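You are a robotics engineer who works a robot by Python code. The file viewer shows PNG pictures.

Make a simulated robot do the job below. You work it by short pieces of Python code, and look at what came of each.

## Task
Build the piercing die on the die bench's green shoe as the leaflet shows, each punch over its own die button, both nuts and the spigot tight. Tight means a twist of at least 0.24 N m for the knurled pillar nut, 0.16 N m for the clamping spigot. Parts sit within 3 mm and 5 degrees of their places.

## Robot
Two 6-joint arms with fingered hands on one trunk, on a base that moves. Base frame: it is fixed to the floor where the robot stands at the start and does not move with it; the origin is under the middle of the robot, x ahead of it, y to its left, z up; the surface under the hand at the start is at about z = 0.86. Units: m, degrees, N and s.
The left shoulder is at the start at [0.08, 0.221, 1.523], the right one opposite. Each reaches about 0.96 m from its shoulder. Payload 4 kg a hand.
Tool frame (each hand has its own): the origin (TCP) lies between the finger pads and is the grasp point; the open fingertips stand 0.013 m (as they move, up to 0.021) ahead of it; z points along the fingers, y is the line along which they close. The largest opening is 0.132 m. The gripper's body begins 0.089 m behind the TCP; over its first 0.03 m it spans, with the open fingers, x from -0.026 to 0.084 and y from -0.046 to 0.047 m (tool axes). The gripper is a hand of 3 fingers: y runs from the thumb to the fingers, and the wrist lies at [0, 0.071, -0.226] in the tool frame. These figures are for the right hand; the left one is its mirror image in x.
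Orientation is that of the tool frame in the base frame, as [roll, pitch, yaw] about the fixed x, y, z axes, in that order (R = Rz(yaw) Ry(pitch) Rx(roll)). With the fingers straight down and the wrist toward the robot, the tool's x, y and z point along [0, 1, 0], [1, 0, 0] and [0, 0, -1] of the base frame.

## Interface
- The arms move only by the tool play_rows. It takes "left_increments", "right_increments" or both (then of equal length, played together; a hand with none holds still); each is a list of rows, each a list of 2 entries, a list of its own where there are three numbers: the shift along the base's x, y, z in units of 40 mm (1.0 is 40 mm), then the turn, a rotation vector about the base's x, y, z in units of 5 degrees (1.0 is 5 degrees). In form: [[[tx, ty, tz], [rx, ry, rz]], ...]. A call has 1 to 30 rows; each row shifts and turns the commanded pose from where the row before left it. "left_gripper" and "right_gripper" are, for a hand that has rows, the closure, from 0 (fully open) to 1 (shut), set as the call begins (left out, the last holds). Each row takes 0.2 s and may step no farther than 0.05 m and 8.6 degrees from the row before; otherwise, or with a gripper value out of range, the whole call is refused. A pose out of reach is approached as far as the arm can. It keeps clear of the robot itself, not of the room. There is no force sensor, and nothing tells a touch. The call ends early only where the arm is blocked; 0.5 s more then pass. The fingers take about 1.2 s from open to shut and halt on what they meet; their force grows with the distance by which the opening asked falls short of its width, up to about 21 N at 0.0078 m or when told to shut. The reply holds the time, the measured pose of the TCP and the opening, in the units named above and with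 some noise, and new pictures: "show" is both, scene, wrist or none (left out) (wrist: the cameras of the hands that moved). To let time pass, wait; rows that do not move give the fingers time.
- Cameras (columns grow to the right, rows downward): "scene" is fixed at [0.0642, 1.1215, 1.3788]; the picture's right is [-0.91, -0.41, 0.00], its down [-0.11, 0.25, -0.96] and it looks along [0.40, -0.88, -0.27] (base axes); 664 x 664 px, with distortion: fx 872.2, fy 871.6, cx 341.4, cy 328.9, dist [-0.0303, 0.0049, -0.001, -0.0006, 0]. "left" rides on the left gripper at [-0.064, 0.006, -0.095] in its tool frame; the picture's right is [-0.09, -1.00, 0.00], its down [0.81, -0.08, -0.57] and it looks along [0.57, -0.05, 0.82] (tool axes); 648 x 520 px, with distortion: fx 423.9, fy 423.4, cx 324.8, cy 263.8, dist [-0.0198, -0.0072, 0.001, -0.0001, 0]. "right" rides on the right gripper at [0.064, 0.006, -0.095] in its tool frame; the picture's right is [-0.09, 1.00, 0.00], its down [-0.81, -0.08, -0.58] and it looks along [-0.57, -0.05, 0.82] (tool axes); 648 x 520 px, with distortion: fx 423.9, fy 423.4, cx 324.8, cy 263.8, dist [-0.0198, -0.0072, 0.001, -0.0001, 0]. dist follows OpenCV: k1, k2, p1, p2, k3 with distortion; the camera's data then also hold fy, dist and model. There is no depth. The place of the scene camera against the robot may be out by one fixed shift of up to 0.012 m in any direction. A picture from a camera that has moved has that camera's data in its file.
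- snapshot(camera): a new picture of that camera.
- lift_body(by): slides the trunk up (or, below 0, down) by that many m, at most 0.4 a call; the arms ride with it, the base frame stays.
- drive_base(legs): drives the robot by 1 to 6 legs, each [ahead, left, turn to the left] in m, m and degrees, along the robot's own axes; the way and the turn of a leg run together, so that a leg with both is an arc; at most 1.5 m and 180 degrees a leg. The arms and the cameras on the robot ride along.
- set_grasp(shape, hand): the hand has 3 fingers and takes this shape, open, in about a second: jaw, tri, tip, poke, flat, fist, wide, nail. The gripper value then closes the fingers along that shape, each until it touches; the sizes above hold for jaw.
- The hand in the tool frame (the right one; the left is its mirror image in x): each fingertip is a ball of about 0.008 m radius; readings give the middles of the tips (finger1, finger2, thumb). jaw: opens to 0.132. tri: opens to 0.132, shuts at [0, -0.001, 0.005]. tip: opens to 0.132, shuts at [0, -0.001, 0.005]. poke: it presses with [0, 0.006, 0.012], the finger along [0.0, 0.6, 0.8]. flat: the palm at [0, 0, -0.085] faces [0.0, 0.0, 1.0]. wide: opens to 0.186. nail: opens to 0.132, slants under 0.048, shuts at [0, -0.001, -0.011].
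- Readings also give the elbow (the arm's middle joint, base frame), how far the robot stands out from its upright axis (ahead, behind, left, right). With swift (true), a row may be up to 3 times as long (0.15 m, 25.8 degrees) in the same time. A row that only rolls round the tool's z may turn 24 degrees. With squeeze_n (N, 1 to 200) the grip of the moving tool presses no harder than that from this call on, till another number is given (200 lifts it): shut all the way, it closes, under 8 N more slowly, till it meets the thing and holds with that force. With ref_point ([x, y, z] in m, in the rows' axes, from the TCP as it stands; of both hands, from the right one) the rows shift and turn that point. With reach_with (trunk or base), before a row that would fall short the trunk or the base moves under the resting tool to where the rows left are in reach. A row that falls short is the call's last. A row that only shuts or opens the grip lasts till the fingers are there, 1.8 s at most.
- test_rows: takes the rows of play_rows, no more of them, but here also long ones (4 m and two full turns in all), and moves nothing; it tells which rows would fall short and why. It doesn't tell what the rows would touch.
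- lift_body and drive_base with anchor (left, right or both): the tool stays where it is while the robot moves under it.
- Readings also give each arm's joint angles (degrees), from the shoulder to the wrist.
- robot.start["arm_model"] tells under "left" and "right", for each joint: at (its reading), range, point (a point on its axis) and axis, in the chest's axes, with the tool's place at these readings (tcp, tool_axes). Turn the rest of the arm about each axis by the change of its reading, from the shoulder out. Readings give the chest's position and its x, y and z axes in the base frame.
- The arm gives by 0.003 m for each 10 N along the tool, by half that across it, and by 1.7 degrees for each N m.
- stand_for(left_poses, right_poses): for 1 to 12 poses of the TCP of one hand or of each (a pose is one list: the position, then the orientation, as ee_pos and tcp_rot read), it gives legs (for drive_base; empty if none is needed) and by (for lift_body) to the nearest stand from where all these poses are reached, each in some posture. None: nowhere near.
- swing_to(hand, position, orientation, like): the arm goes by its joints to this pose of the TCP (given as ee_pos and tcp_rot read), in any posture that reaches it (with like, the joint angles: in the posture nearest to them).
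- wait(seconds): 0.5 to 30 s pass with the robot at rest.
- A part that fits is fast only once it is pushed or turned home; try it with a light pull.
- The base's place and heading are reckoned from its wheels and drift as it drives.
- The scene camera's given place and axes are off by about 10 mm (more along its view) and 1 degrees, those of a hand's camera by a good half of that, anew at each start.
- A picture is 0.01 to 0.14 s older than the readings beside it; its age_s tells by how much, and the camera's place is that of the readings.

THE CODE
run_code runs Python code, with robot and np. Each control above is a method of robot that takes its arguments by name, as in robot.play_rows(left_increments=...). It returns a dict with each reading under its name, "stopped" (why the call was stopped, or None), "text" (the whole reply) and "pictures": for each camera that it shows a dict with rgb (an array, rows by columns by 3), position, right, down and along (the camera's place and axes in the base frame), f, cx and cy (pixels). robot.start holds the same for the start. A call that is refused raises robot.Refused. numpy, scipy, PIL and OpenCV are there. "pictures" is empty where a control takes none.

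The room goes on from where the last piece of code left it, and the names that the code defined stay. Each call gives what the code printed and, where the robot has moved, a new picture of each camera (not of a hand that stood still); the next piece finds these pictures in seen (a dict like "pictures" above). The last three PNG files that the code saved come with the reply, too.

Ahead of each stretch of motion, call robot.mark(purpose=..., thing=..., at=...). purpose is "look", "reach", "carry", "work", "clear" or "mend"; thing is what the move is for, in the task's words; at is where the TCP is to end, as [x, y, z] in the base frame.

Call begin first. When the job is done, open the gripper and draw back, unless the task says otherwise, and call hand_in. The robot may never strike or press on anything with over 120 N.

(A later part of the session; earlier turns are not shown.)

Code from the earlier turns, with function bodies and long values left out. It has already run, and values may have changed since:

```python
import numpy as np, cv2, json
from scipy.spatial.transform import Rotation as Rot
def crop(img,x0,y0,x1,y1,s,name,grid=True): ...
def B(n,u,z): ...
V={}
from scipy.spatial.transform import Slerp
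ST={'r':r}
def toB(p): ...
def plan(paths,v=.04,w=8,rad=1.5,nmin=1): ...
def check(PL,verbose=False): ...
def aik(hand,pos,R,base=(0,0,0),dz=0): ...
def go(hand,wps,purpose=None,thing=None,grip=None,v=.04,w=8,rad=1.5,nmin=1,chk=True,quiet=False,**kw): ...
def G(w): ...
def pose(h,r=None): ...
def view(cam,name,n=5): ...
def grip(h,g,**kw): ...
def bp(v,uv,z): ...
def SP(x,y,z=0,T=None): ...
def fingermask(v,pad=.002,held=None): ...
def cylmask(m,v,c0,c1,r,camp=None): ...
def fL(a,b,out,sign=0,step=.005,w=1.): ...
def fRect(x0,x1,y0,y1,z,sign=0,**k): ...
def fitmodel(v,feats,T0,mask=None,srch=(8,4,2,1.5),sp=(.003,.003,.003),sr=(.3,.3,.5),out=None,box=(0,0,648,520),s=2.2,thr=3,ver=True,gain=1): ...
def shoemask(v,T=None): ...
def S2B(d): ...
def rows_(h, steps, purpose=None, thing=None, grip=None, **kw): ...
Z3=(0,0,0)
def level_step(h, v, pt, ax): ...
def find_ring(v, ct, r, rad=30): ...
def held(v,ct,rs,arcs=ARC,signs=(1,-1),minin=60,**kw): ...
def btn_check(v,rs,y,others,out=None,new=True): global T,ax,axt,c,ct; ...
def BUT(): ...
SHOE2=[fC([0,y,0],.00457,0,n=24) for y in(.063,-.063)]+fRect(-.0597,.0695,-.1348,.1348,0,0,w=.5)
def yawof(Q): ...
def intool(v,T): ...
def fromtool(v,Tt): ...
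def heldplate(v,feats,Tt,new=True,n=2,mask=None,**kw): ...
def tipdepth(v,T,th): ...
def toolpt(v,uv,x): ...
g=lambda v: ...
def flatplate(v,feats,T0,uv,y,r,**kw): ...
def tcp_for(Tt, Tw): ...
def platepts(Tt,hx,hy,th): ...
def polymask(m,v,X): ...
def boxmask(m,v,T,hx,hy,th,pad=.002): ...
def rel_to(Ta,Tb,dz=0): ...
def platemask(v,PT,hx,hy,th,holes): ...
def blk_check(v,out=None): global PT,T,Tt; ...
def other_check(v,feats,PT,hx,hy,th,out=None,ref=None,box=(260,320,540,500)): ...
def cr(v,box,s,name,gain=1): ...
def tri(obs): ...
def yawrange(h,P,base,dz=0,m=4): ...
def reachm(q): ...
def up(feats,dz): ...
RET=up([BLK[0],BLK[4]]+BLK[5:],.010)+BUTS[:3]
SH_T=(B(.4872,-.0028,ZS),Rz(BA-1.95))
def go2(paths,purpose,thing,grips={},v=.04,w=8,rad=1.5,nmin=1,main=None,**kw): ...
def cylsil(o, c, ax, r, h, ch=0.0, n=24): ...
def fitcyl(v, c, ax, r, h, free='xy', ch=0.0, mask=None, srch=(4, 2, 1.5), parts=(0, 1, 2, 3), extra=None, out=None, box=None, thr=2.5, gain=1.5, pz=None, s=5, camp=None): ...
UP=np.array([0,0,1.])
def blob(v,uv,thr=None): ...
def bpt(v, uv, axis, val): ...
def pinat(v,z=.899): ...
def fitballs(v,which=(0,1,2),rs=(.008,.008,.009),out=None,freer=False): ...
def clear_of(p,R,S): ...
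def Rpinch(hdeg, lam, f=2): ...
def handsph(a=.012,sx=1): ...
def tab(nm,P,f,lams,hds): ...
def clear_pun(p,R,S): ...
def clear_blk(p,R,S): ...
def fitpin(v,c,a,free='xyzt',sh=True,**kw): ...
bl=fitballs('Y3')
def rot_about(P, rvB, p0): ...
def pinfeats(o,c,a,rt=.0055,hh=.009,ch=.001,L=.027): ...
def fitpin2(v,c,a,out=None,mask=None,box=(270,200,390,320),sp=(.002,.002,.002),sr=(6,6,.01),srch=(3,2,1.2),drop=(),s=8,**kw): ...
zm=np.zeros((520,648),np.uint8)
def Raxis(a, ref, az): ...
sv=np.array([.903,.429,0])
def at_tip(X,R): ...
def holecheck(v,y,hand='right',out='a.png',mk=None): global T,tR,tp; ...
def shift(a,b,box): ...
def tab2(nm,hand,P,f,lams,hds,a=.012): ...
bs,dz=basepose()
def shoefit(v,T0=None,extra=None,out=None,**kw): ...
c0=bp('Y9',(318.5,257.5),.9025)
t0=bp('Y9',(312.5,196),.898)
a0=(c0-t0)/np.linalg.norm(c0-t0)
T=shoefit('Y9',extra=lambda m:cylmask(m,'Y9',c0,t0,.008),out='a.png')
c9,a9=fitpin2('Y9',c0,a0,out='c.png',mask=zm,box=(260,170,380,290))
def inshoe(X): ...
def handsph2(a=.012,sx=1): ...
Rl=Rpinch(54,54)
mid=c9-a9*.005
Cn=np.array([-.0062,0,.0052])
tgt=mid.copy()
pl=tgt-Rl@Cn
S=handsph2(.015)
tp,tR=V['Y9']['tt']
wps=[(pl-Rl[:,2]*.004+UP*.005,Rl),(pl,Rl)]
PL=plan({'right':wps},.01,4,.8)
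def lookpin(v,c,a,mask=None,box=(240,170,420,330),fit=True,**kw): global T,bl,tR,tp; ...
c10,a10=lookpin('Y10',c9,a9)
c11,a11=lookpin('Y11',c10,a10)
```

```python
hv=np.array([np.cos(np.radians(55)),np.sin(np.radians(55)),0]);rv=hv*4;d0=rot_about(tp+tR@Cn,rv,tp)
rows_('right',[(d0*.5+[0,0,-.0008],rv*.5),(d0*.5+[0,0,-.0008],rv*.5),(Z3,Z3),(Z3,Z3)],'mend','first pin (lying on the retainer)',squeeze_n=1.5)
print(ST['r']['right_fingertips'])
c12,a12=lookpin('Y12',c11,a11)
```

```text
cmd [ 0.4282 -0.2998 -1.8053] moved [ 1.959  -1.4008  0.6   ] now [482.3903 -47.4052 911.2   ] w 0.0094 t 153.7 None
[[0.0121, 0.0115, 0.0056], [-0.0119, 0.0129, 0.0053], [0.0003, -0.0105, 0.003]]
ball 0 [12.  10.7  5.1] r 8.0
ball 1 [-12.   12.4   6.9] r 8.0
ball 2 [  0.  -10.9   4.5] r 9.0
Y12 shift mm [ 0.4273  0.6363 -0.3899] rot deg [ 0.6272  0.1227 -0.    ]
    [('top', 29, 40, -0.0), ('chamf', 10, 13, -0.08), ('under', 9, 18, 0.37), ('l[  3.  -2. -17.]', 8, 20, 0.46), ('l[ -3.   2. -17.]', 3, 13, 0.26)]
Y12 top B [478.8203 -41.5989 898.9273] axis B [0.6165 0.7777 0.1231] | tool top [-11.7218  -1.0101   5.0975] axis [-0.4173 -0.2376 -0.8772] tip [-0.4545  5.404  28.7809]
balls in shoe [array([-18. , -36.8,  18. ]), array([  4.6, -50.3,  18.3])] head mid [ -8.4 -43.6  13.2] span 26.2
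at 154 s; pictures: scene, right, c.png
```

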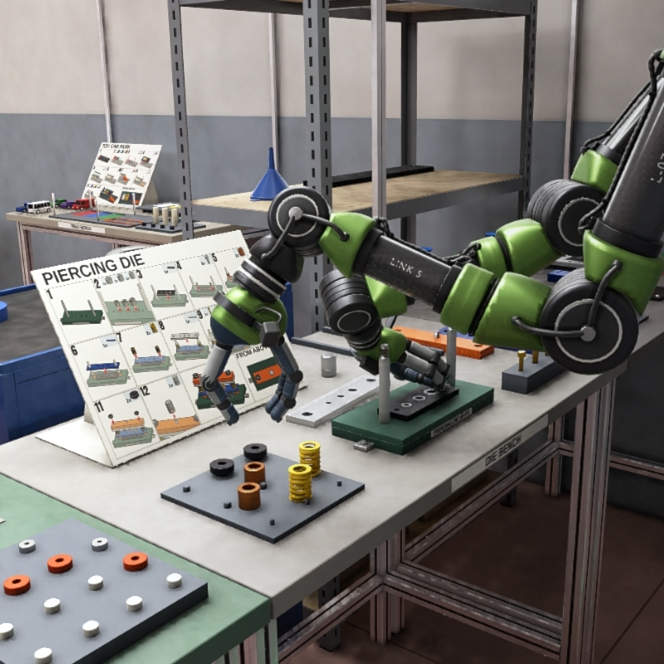

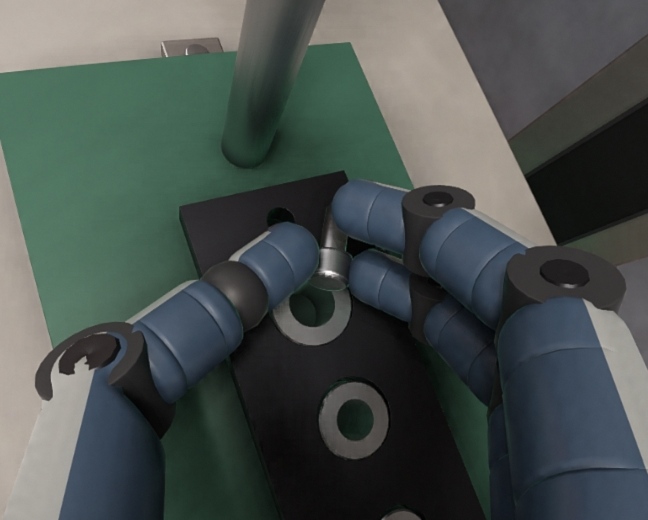

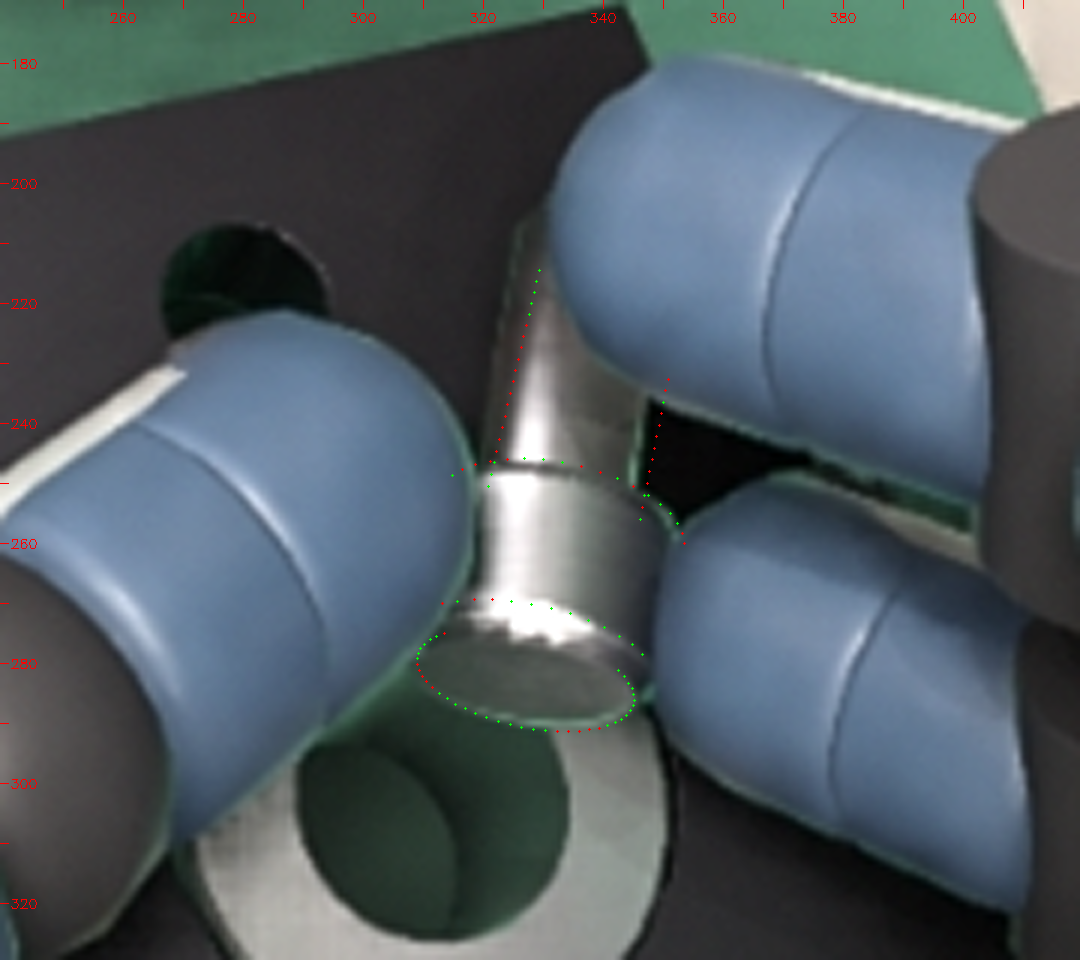

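```python
rows_('right',[((0,0,.003),Z3),((0,0,.004),Z3),(Z3,Z3)],'mend','first pin (lying on the retainer)')
view('right','Y13',3)
r=robot.wait(seconds=2);ST['r']=r;print(r['time'],r['right_grip_width'])
view('right','Y14',3)
for v in('Y13','Y14'):
    bl=fitballs(v);print(np.linalg.norm(bl[1]-bl[2]))
T=shoefit('Y14',T,extra=lambda m:cylmask(m,'Y14',c12,c12-a12*.027,.011),ver=False);tp,tR=V['Y14']['tt'];print([np.round(inshoe(tp+tR@b),1) for b in bl[1:]])
print('head',shift('Y12','Y13',(320,244,346,292)),shift('Y13','Y14',(320,244,346,292)),'thumb',shift('Y13','Y14',(250,230,300,290)))
im=np.hstack([V[v]['rgb'][190:310,280:380] for v in('Y12','Y13','Y14')]);crop(np.clip(im*1.6,0,255).astype(np.uint8),0,0,300,120,5,'c.png')
```

```text
cmd [0. 0. 7.] moved [-1.866   0.0888  4.7   ] now [480.5242 -47.3164 915.9   ] w 0.0094 t 154.6 None
156.6 0.0093
ball 0 [12.  10.6  5.2] r 8.0
ball 1 [-12.    9.9   4.9] r 8.0
ball 2 [  0.  -11.9   4. ] r 9.0
0.024861715640003817
ball 0 [12.  10.6  5.3] r 8.0
ball 1 [-12.   10.8   6.2] r 8.0
ball 2 [  0.  -12.4   4.8] r 9.0
0.0260835629179287
[array([-17.4, -36.8,  22.2]), array([  4.5, -51. ,  21.8])]
head [-7.1167  2.7766] [-1.1897  1.3671] thumb [0.0342 0.0222]
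at 157 s; pictures: scene, right, c.png
```

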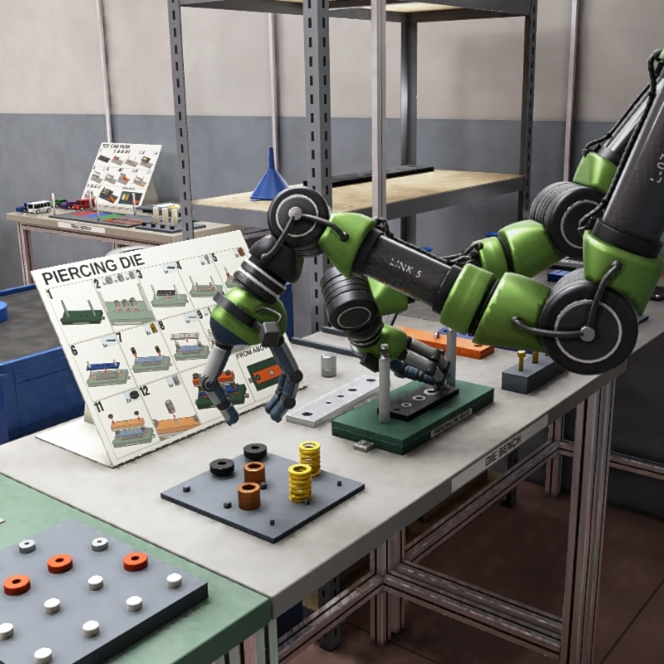

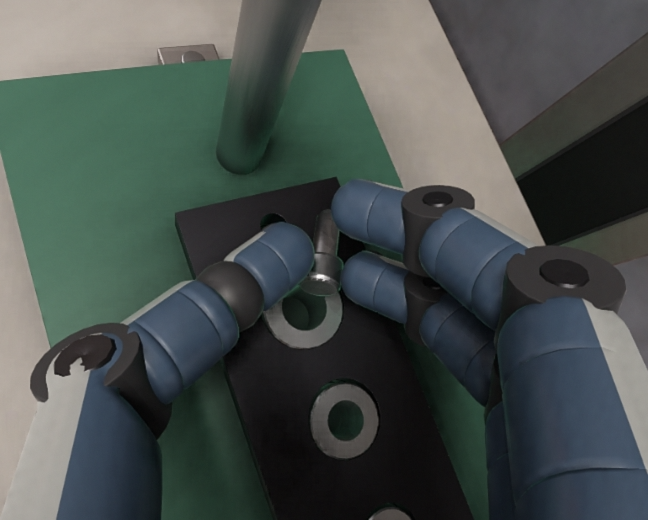

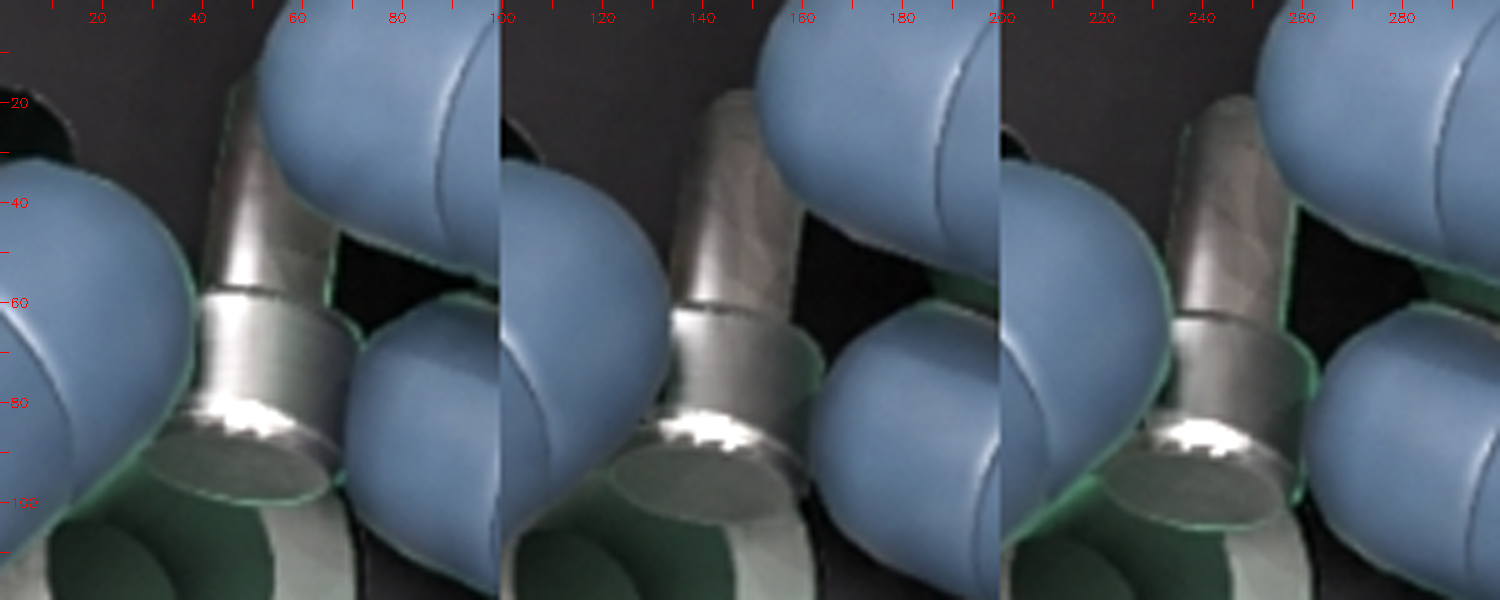

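```python
c14,a14=fitpin2('Y14',c10,a12,out='a.png',mask=fingermask('Y14',-.001),box=(240,170,420,330),s=6,srch=(6,3,1.5),sp=(.002,.002,.0004));print(inshoe(c14-a14*.005),np.degrees(np.arctan2(*toB(a14)[1::-1])))
rows_('right',[(Z3,Z3),((0,0,-.003),Z3),((0,0,-.004),Z3),(Z3,Z3)],'mend','first pin (lying on the retainer)',grip=G(.0125))
c15,a15=lookpin('Y15',c14,a14,sp=(.002,.002,.0004))
```

```text
Y14 shift mm [ 0.0029 -0.0688  0.0056] rot deg [0.1727 0.3791 0.    ]
    [('top', 24, 40, -0.48), ('chamf', 12, 14, -0.02), ('under', 9, 16, 0.24), ('l[-5.  4. -5.]', 2, 2, 0.2), ('l[  3.  -3. -17.]', 14, 20, 0.17), ('l[ -3.   2. -17.]', 3, 20, 0.05), ('tip', 2, 4, -0.11)]
Y14 top B [479.1852 -41.5661 900.8001] axis B [0.6364 0.7448 0.2006] | tool top [-13.9472  -3.8206   6.1212] axis [-0.3416 -0.2331 -0.9105] tip [-4.7238  2.473  30.7042]
[ -8.0473 -43.3344  13.8437] 49.48824373649705
cmd [ 0.  0. -7.] moved [ 0.6959 -0.3546 -3.7   ] now [481.2422 -47.7686 912.4   ] w 0.0124 t 158.1 None
ball 0 [12.  13.9  5.8] r 8.0
ball 1 [-12.   13.5   7.1] r 8.0
ball 2 [  0.  -12.8   4.3] r 9.0
Y15 shift mm [ 0.1154  0.2552 -0.144 ] rot deg [-0.2516  0.1106  0.    ]
    [('top', 23, 40, 0.09), ('chamf', 9, 15, 0.08), ('under', 11, 20, 0.24), ('l[ 5. -4. -5.]', 3, 8, 0.51), ('l[-6.  3. -5.]', 1, 1, 0.23), ('l[  3.  -2. -17.]', 13, 20, 0.11), ('l[ -3.   2. -17.]', 4, 20, -0.02), ('tip', 4, 8, 0.17)]
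Y15 top B [478.8424 -41.8544 900.8878] axis B [0.5777 0.7889 0.2096] | tool top [-12.2216  -1.0574   4.3371] axis [-0.3661 -0.1638 -0.9161] tip [-2.3374  3.3649 29.0706]
balls in shoe [array([-19.4, -37.1,  19. ]), array([  6. , -51.3,  18.2])] head mid [ -8.2 -43.3  13.4] span 29.0
at 158 s; pictures: scene, right, a.png, c.png
```

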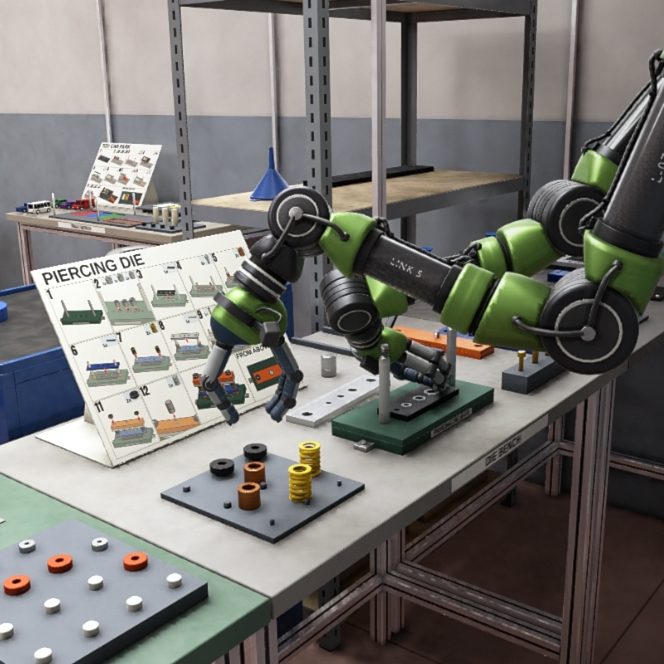

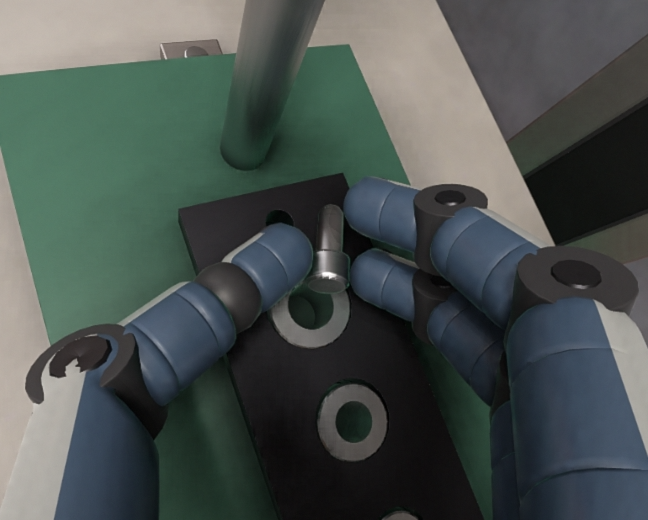

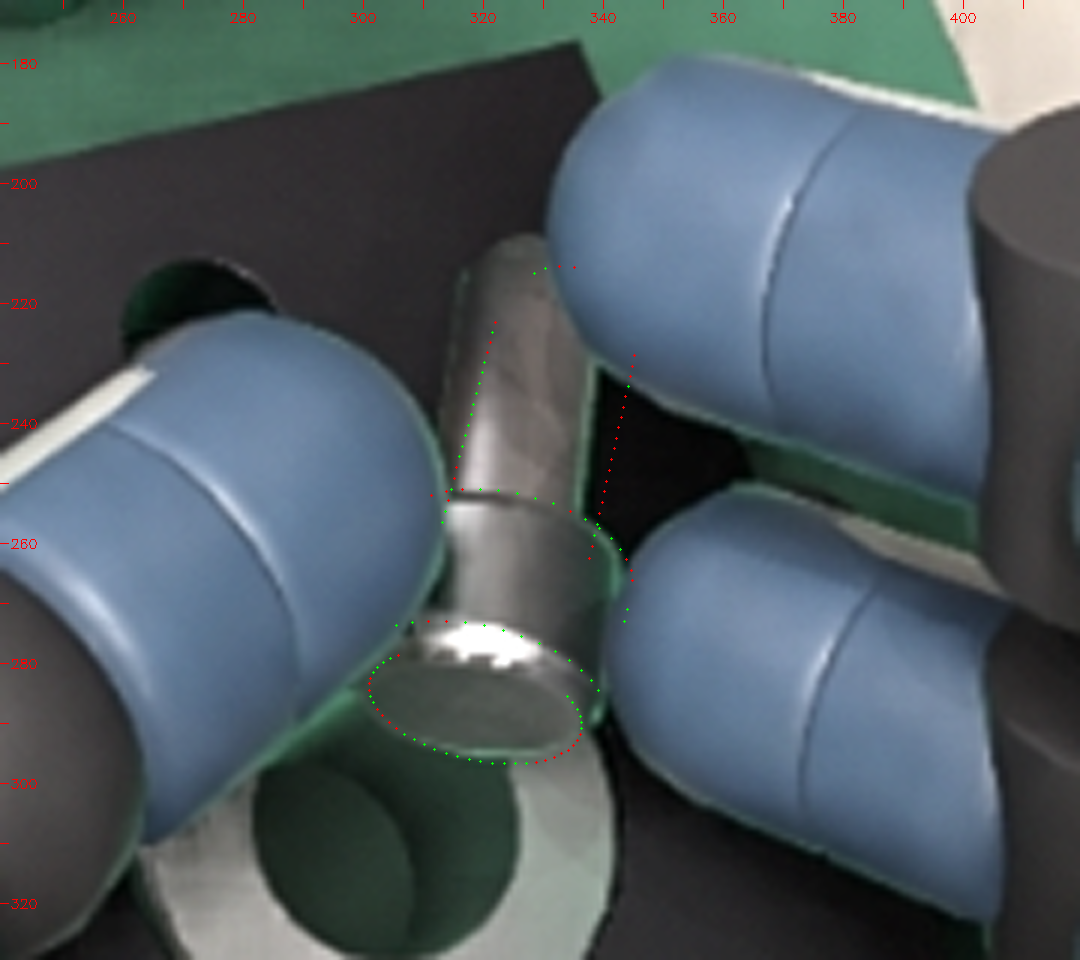

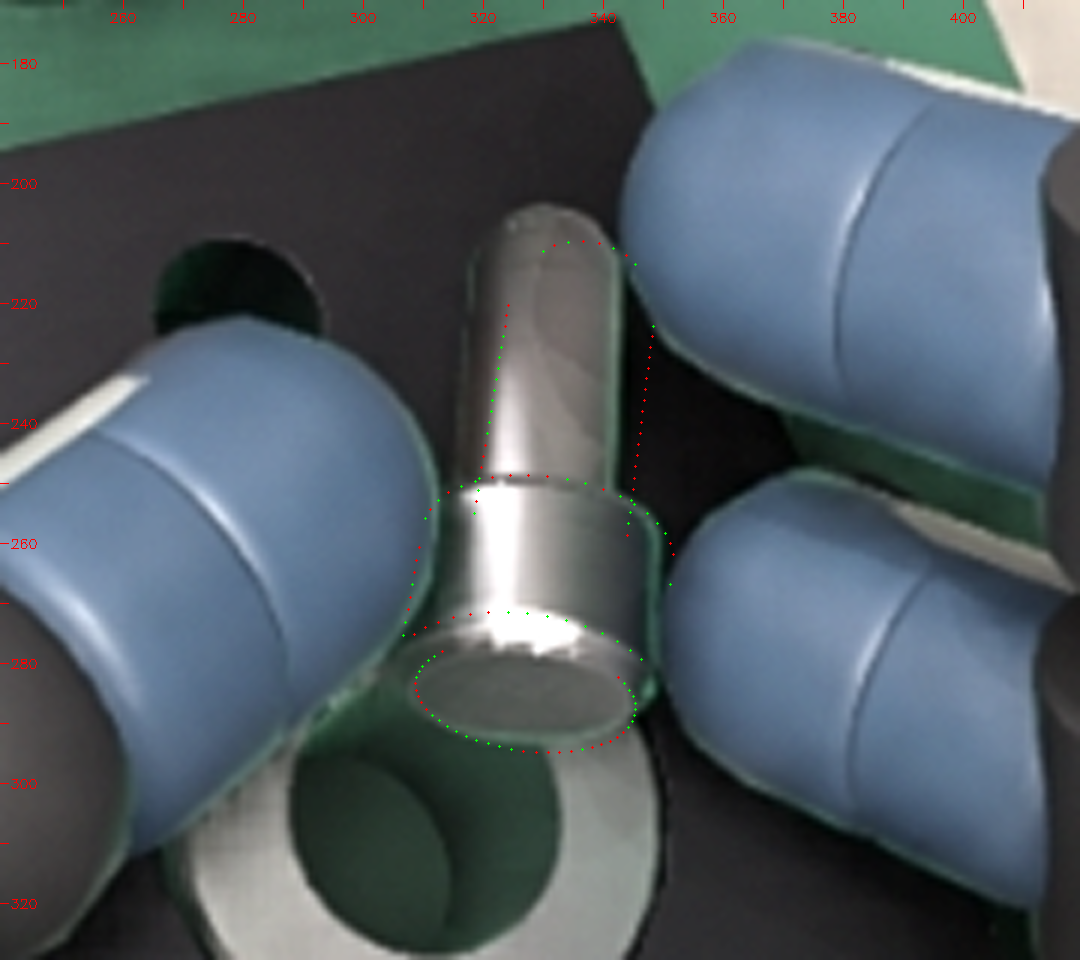

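```python
rows_('right',[(Z3,Z3)]*6,'mend','first pin (lying on the retainer)',grip=1,squeeze_n=6);print(ST['r']['right_fingertips'])
view('right','Y16',1)
rows_('right',[((0,0,.003),Z3),((0,0,.004),Z3),(Z3,Z3)],'mend','first pin (lying on the retainer)')
view('right','Y17',1)
r=robot.wait(seconds=1.5);ST['r']=r;print(r['time'],r['right_grip_width'])
view('right','Y18',1)
im=np.hstack([V[v]['rgb'][190:310,280:380] for v in('Y16','Y17','Y18')]);crop(np.clip(im*1.6,0,255).astype(np.uint8),0,0,300,120,5,'c.png')
print('head',shift('Y16','Y17',(318,244,346,292)),shift('Y17','Y18',(318,244,346,292)),'thumb',shift('Y16','Y17',(250,230,300,290)),shift('Y17','Y18',(250,230,300,290)),'scene',shift('Y16','Y17',(310,375,395,465)),shift('Y17','Y18',(310,375,395,465)))
```

```text
cmd [0 0 0] moved [-0.8332  1.8617 -1.    ] now [480.4091 -45.9069 911.4   ] w 0.005 t 159.6 None
[[0.0118, 0.0044, 0.0035], [-0.0113, 0.0117, 0.0057], [-0.0001, -0.0098, 0.0037]]
cmd [0. 0. 7.] moved [-0.6959  0.3546  3.8   ] now [479.7132 -45.5523 915.2   ] w 0.0035 t 160.7 None
162.2 0.0031
head [-5.4993 -0.4119] [ 1.0945 -0.3474] thumb [-4.9674 -2.7668] [1.6006 0.2113] scene [-11.0282   2.2354] [ 0.377  -0.3052]
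at 162 s; pictures: scene, right, c.png
```

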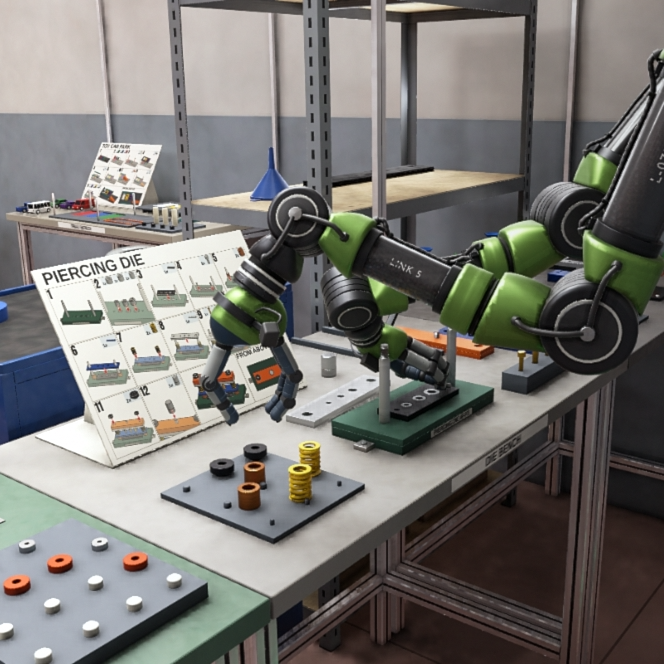

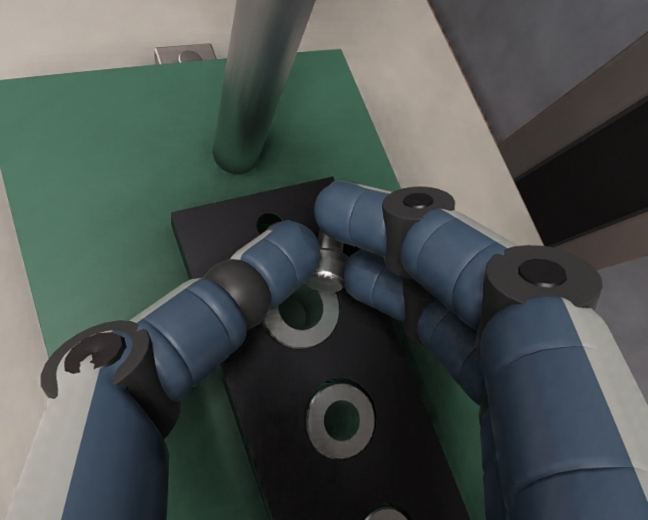

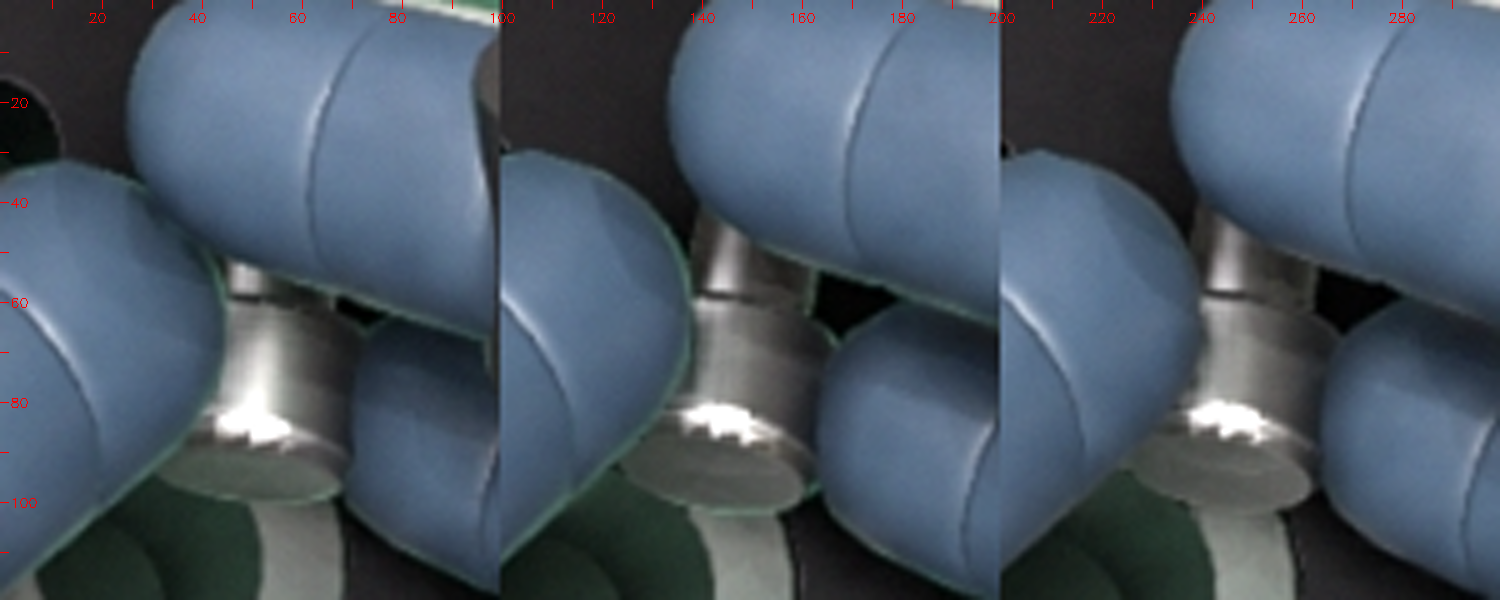

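```python
r=robot.wait(seconds=3);ST['r']=r;print(r['time'],r['right_grip_width'])
view('right','Y19',2)
im=np.hstack([V[v]['rgb'][190:310,280:380] for v in('Y17','Y18','Y19')]);crop(np.clip(im*1.6,0,255).astype(np.uint8),0,0,300,120,5,'c.png')
print('head',shift('Y18','Y19',(318,244,346,292)),'thumb',shift('Y18','Y19',(250,230,300,290)),'f2',shift('Y18','Y19',(350,262,390,300)),'scene',shift('Y18','Y19',(310,375,395,465)))
```

```text
165.2 0.0031
head [0.0505 0.0304] thumb [-0.0028 -0.0069] f2 [ 0.0828 -0.0269] scene [0.0091 0.0122]
at 165 s; pictures: scene, c.png
```

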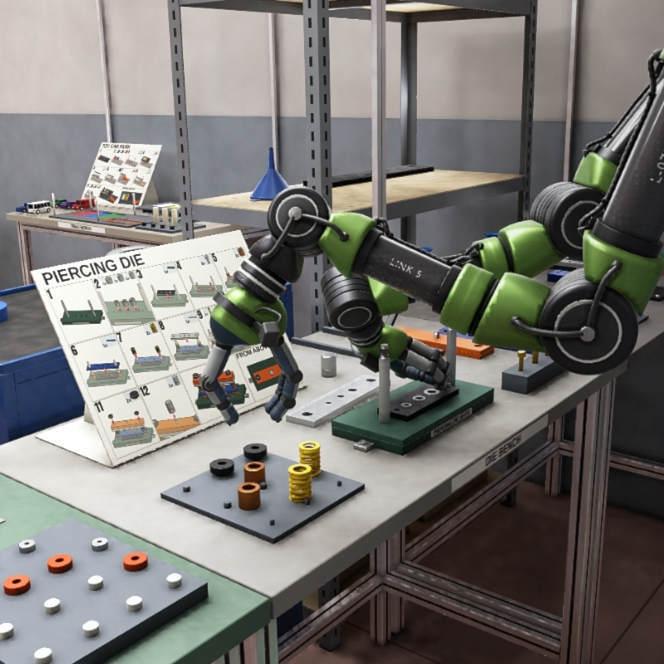

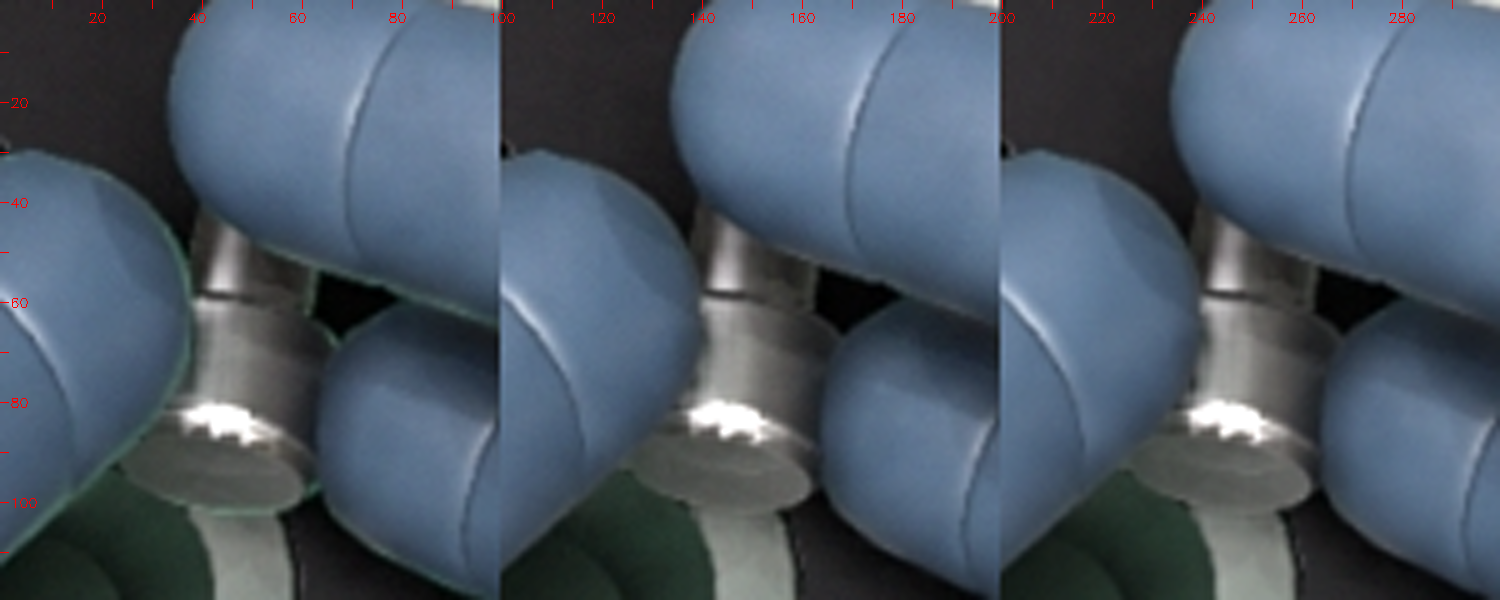

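```python
rows_('right',[((0,0,.003),Z3),((0,0,.005),Z3),(Z3,Z3)],'mend','first pin (lying on the retainer)')
view('right','Y20',3)
print('head',shift('Y19','Y20',(318,244,346,292)),'thumb',shift('Y19','Y20',(250,230,300,290)),'f2',shift('Y19','Y20',(350,262,390,300)))
tp,tR=V['Y20']['tt'];bl=fitballs('Y20')
m20=np.ones((520,648),np.uint8);cv2.fillPoly(m20,[np.array([(319,236),(330,242),(346,246),(347,262),(345,275),(345,300),(300,300),(304,285),(318,272),(321,255)])],0)
c20,a20=fitpin2('Y20',tp+tR@np.array([-.0105,-.0018,.002]),tR@np.array([-.43,-.16,-.888]),out='c.png',mask=m20,sp=(.001,.001,.001))
```

```text
cmd [0. 0. 8.] moved [-0.3503 -1.6178  9.9   ] now [479.3851 -47.2676 925.1   ] w 0.0031 t 166.3 None
head [0.0027 0.0522] thumb [-0.0475  0.001 ] f2 [-0.1313  0.0207]
ball 0 [12.   6.1  5.1] r 8.0
ball 1 [-12.   11.1   7.7] r 8.0
ball 2 [  0.  -10.3   5.1] r 9.0
Y20 shift mm [ 0.26    0.4032 -0.2194] rot deg [ 0.3355 -0.0975 -0.    ]
    [('top', 29, 31, -0.0), ('chamf', 9, 10, -0.12), ('under', 6, 10, 0.87), ('l[ -3.   2. -17.]', 4, 6, -0.01)]
Y20 top B [480.7487 -41.3415 913.2889] axis B [0.5854 0.8002 0.1304] | tool top [-10.383   -1.9841   2.9739] axis [-0.434  -0.1996 -0.8785] tip [ 1.3359  3.4054 26.6935]
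at 166 s; pictures: scene, right, c.png
```

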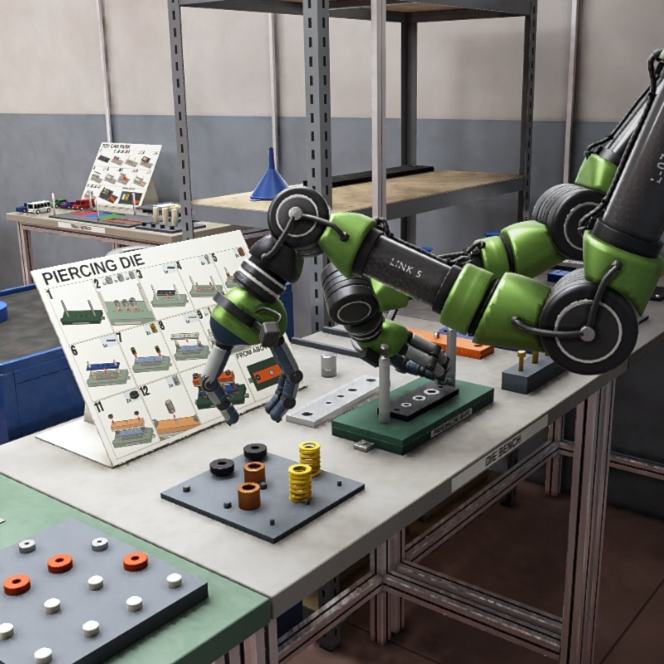

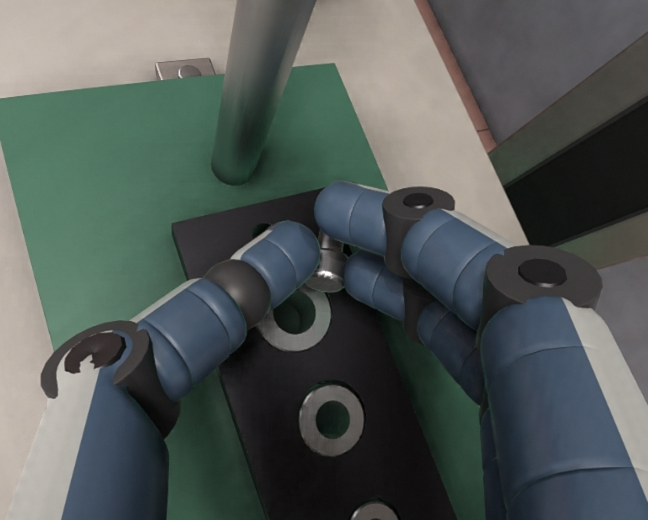

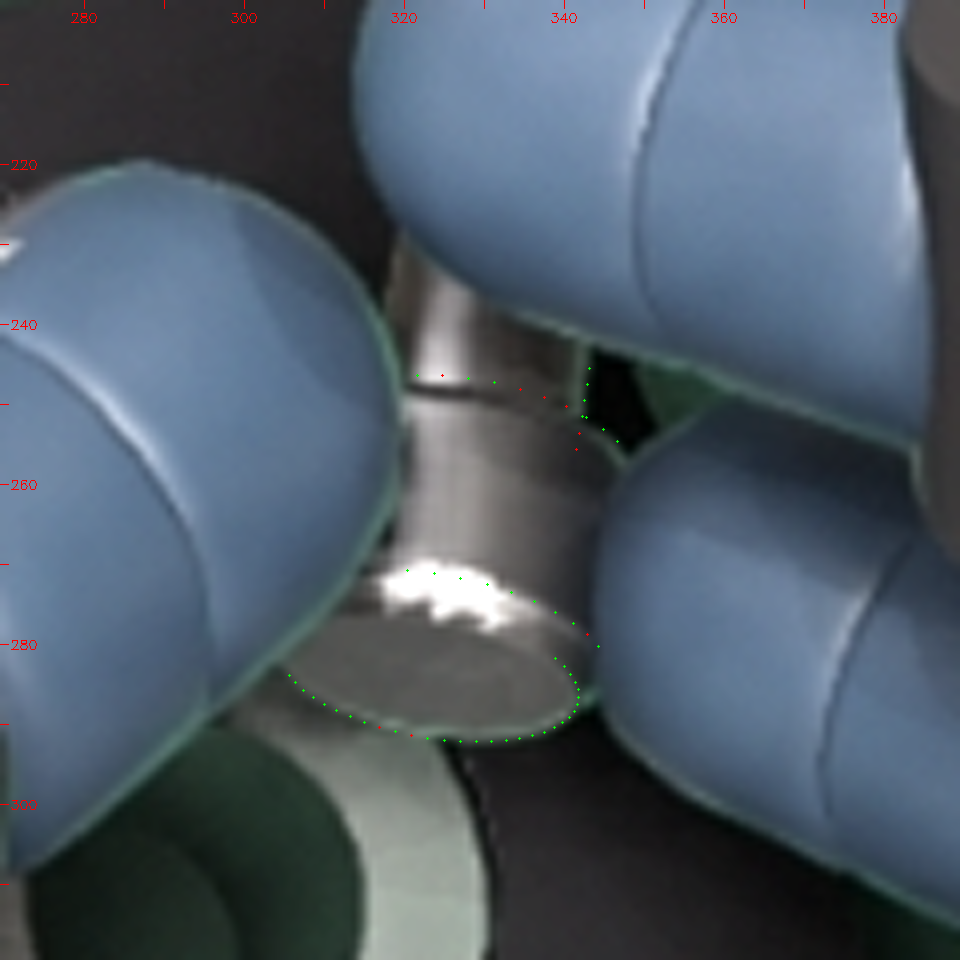

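```python
pin_a=tR.T@a20;pin_top=tR.T@(c20-tp);pin_tip=pin_top-pin_a*.027
Rf=Raxis(pin_a,sv,238);p0,R0c=pose('right');sl=Slerp([0,1],Rot.from_matrix([R0c,Rf]));hole=SP(0,.063,.010);S=handsph2(.011)
R1=sl(.33).as_matrix();R2=sl(.62).as_matrix()
w1=[at_tip(B(.470,-.045,.907),R1),at_tip(B(.477,-.012,.905),R2)]
w2=[at_tip(B(.486,.035,.904),sl(.9).as_matrix()),at_tip(hole+UP*.006,Rf)]
PL=plan({'right':w1+w2},.012,5,1.2);check(PL)
print([(round(float(c[0]*1000)),int(c[1])) for c in[clear_of(p,R,S) for p,R in PL['right']]]);print([round(float(clear_of(p,R,S)[2]-.8945)*1000) for p,R in PL['right']]);print([round(float((p+R@pin_tip)[2]-.8945)*1000) for p,R in PL['right']])
```

```text
right 19 margins [11, 11, 12, 13, 14, 16, 18, 20, 23, 25, 29, 32, 36, 41, 40, 39, 39, 39, 40, 40] end [ -31.   -9.    0.  107.  -32.  -49. -110.]
[(23, 62), (24, 62), (26, 62), (31, 62), (34, 0), (36, 0), (38, 0), (34, 118), (31, 118), (26, 117), (22, 117), (17, 117), (12, 117), (8, 117), (7, 117), (7, 123), (7, 123), (13, 123), (18, 15), (14, 15)]
[12, 13, 14, 15, 16, 17, 18, 19, 20, 21, 22, 22, 23, 22, 20, 19, 17, 14, 12, 11]
[15, 15, 14, 14, 13, 13, 12, 12, 11, 11, 11, 10, 10, 10, 9, 9, 9, 8, 7, 6]
at 166 s; pictures: none, as the robot has not moved
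```

```python
Rf=Raxis(pin_a,sv,224);sl=Slerp([0,1],Rot.from_matrix([R0c,Rf]))
R1=sl(.33).as_matrix();R2=sl(.62).as_matrix()
w1=[at_tip(B(.468,-.038,.907),R1),at_tip(B(.472,.004,.905),R2)]
w2=[at_tip(B(.484,.043,.904),sl(.88).as_matrix()),at_tip(hole+UP*.006,Rf)]
PL=plan({'right':w1+w2},.012,5,1.2);check(PL)
cl=[clear_of(p,R,S) for p,R in PL['right']];print([(round(float(c[0]*1000)),int(c[1])) for c in cl])
assert min(c[0] for c in cl)>.007
go('right',w1,'carry','first pin',v=.012,w=5,rad=1.2,settle=1)
view('right','Y21',2)
print('head',shift('Y20','Y21',(318,244,346,292)),'thumb',shift('Y20','Y21',(250,230,300,290)),'f2',shift('Y20','Y21',(350,262,390,300)))
im=np.hstack([V[v]['rgb'][190:310,280:380] for v in('Y20','Y21')]);crop(np.clip(im*1.6,0,255).astype(np.uint8),0,0,200,120,6,'c.png')
```

```text
right 18 margins [11, 11, 11, 12, 13, 15, 16, 18, 20, 23, 26, 29, 32, 36, 40, 41, 41, 42, 42] end [-38.  -7.   0. 105. -46. -62. -91.]
[(23, 62), (23, 62), (24, 62), (28, 62), (34, 62), (40, 61), (40, 117), (37, 117), (34, 117), (31, 117), (29, 117), (29, 117), (29, 117), (31, 117), (34, 123), (27, 15), (20, 15), (14, 15), (11, 15)]
right B [0.4745 0.0054 0.9318] byaw 253.89 z [-0.0361 -0.039  -0.9986] w 0.0031 [-33.3, 4.6, 0.0, 99.7, -34.5, -86.0, -123.1]
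t 169.4 stopped None base [-0.0117, -0.0538, -0.8] chest z 1.4825
  err mm [-1.9863 -0.0189  0.3163] deg [0.077  0.2785 0.0606]
Traceback (most recent call last):
  File "code139", line 10, in <module>
    print('head',shift('Y20','Y21',(318,244,346,292)),'thumb',shift('Y20','Y21',(250,230,300,290)),'f2',shift('Y20','Y21',(350,262,390,300)))
                                                              ~~~~~^^^^^^^^^^^^^^^^^^^^^^^^^^^^^^^
  File "code125", line 5, in shift
    w=np.eye(2,3,dtype=np.float32);cv2.findTransformECC(A,Bm,w,cv2.MOTION_TRANSLATION,(3,200,1e-6),None,3);return w[:,2]
                                   ~~~~~~~~~~~~~~~~~~~~^^^^^^^^^^^^^^^^^^^^^^^^^^^^^^^^^^^^^^^^^^^^^^^^^^^
cv2.error: OpenCV(4.12.0) /io/opencv/modules/video/src/ecc.cpp:589: error: (-7:Iterations do not converge) The algorithm stopped before its convergence. The correlation is going to be minimized. Images may be uncorrelated or non-overlapped in function 'findTransformECC'
at 169 s; pictures: scene, right
```

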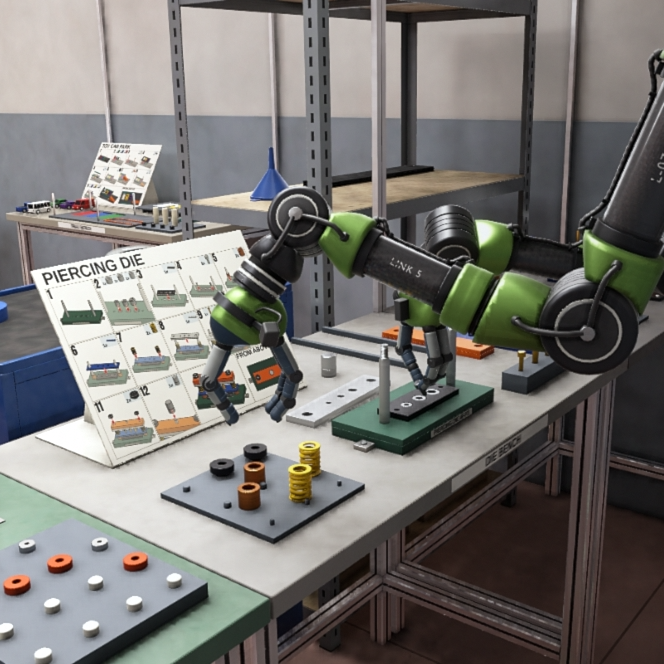

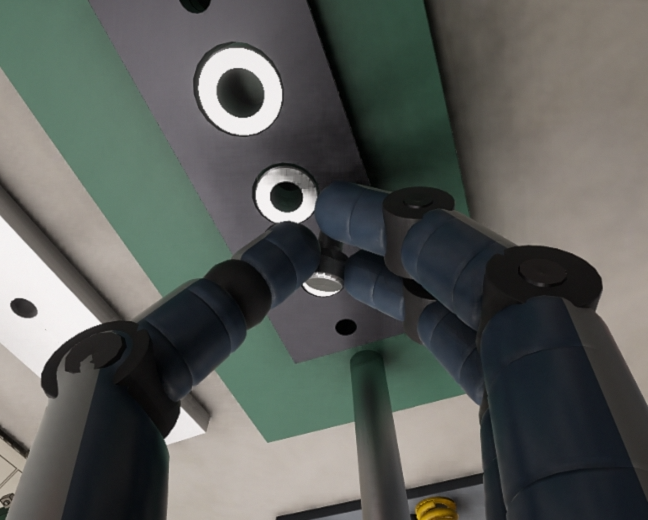

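```python
im=np.hstack([V[v]['rgb'][190:310,280:380] for v in('Y20','Y21')]);crop(np.clip(im*1.8,0,255).astype(np.uint8),0,0,200,120,7,'a.png')
tp,tR=V['Y21']['tt'];bl=fitballs('Y21')
c21,a21=fitpin2('Y21',tp+tR@pin_top,tR@pin_a,out='c.png',mask=m20,sp=(.001,.001,.001),srch=(4,2,1.2))
```

```text
ball 0 [12.   6.1  5.1] r 8.0
ball 1 [-12.   11.3   7.5] r 8.0
ball 2 [  0.  -10.7   5.2] r 9.0
Y21 shift mm [ 0.5781  0.7278 -0.6483] rot deg [-2.0118  1.6661 -0.    ]
    [('top', 30, 31, 0.07), ('chamf', 9, 11, -0.02), ('under', 9, 11, 0.32), ('l[ -3.   3. -17.]', 3, 5, 0.1)]
Y21 top B [479.386   15.3255 927.3868] axis B [0.3439 0.459  0.8192] | tool top [-11.1359  -2.0348   3.8907] axis [-0.4969 -0.1828 -0.8484] tip [ 2.2791  2.9005 26.7966]
at 169 s; pictures: a.png, c.png
```

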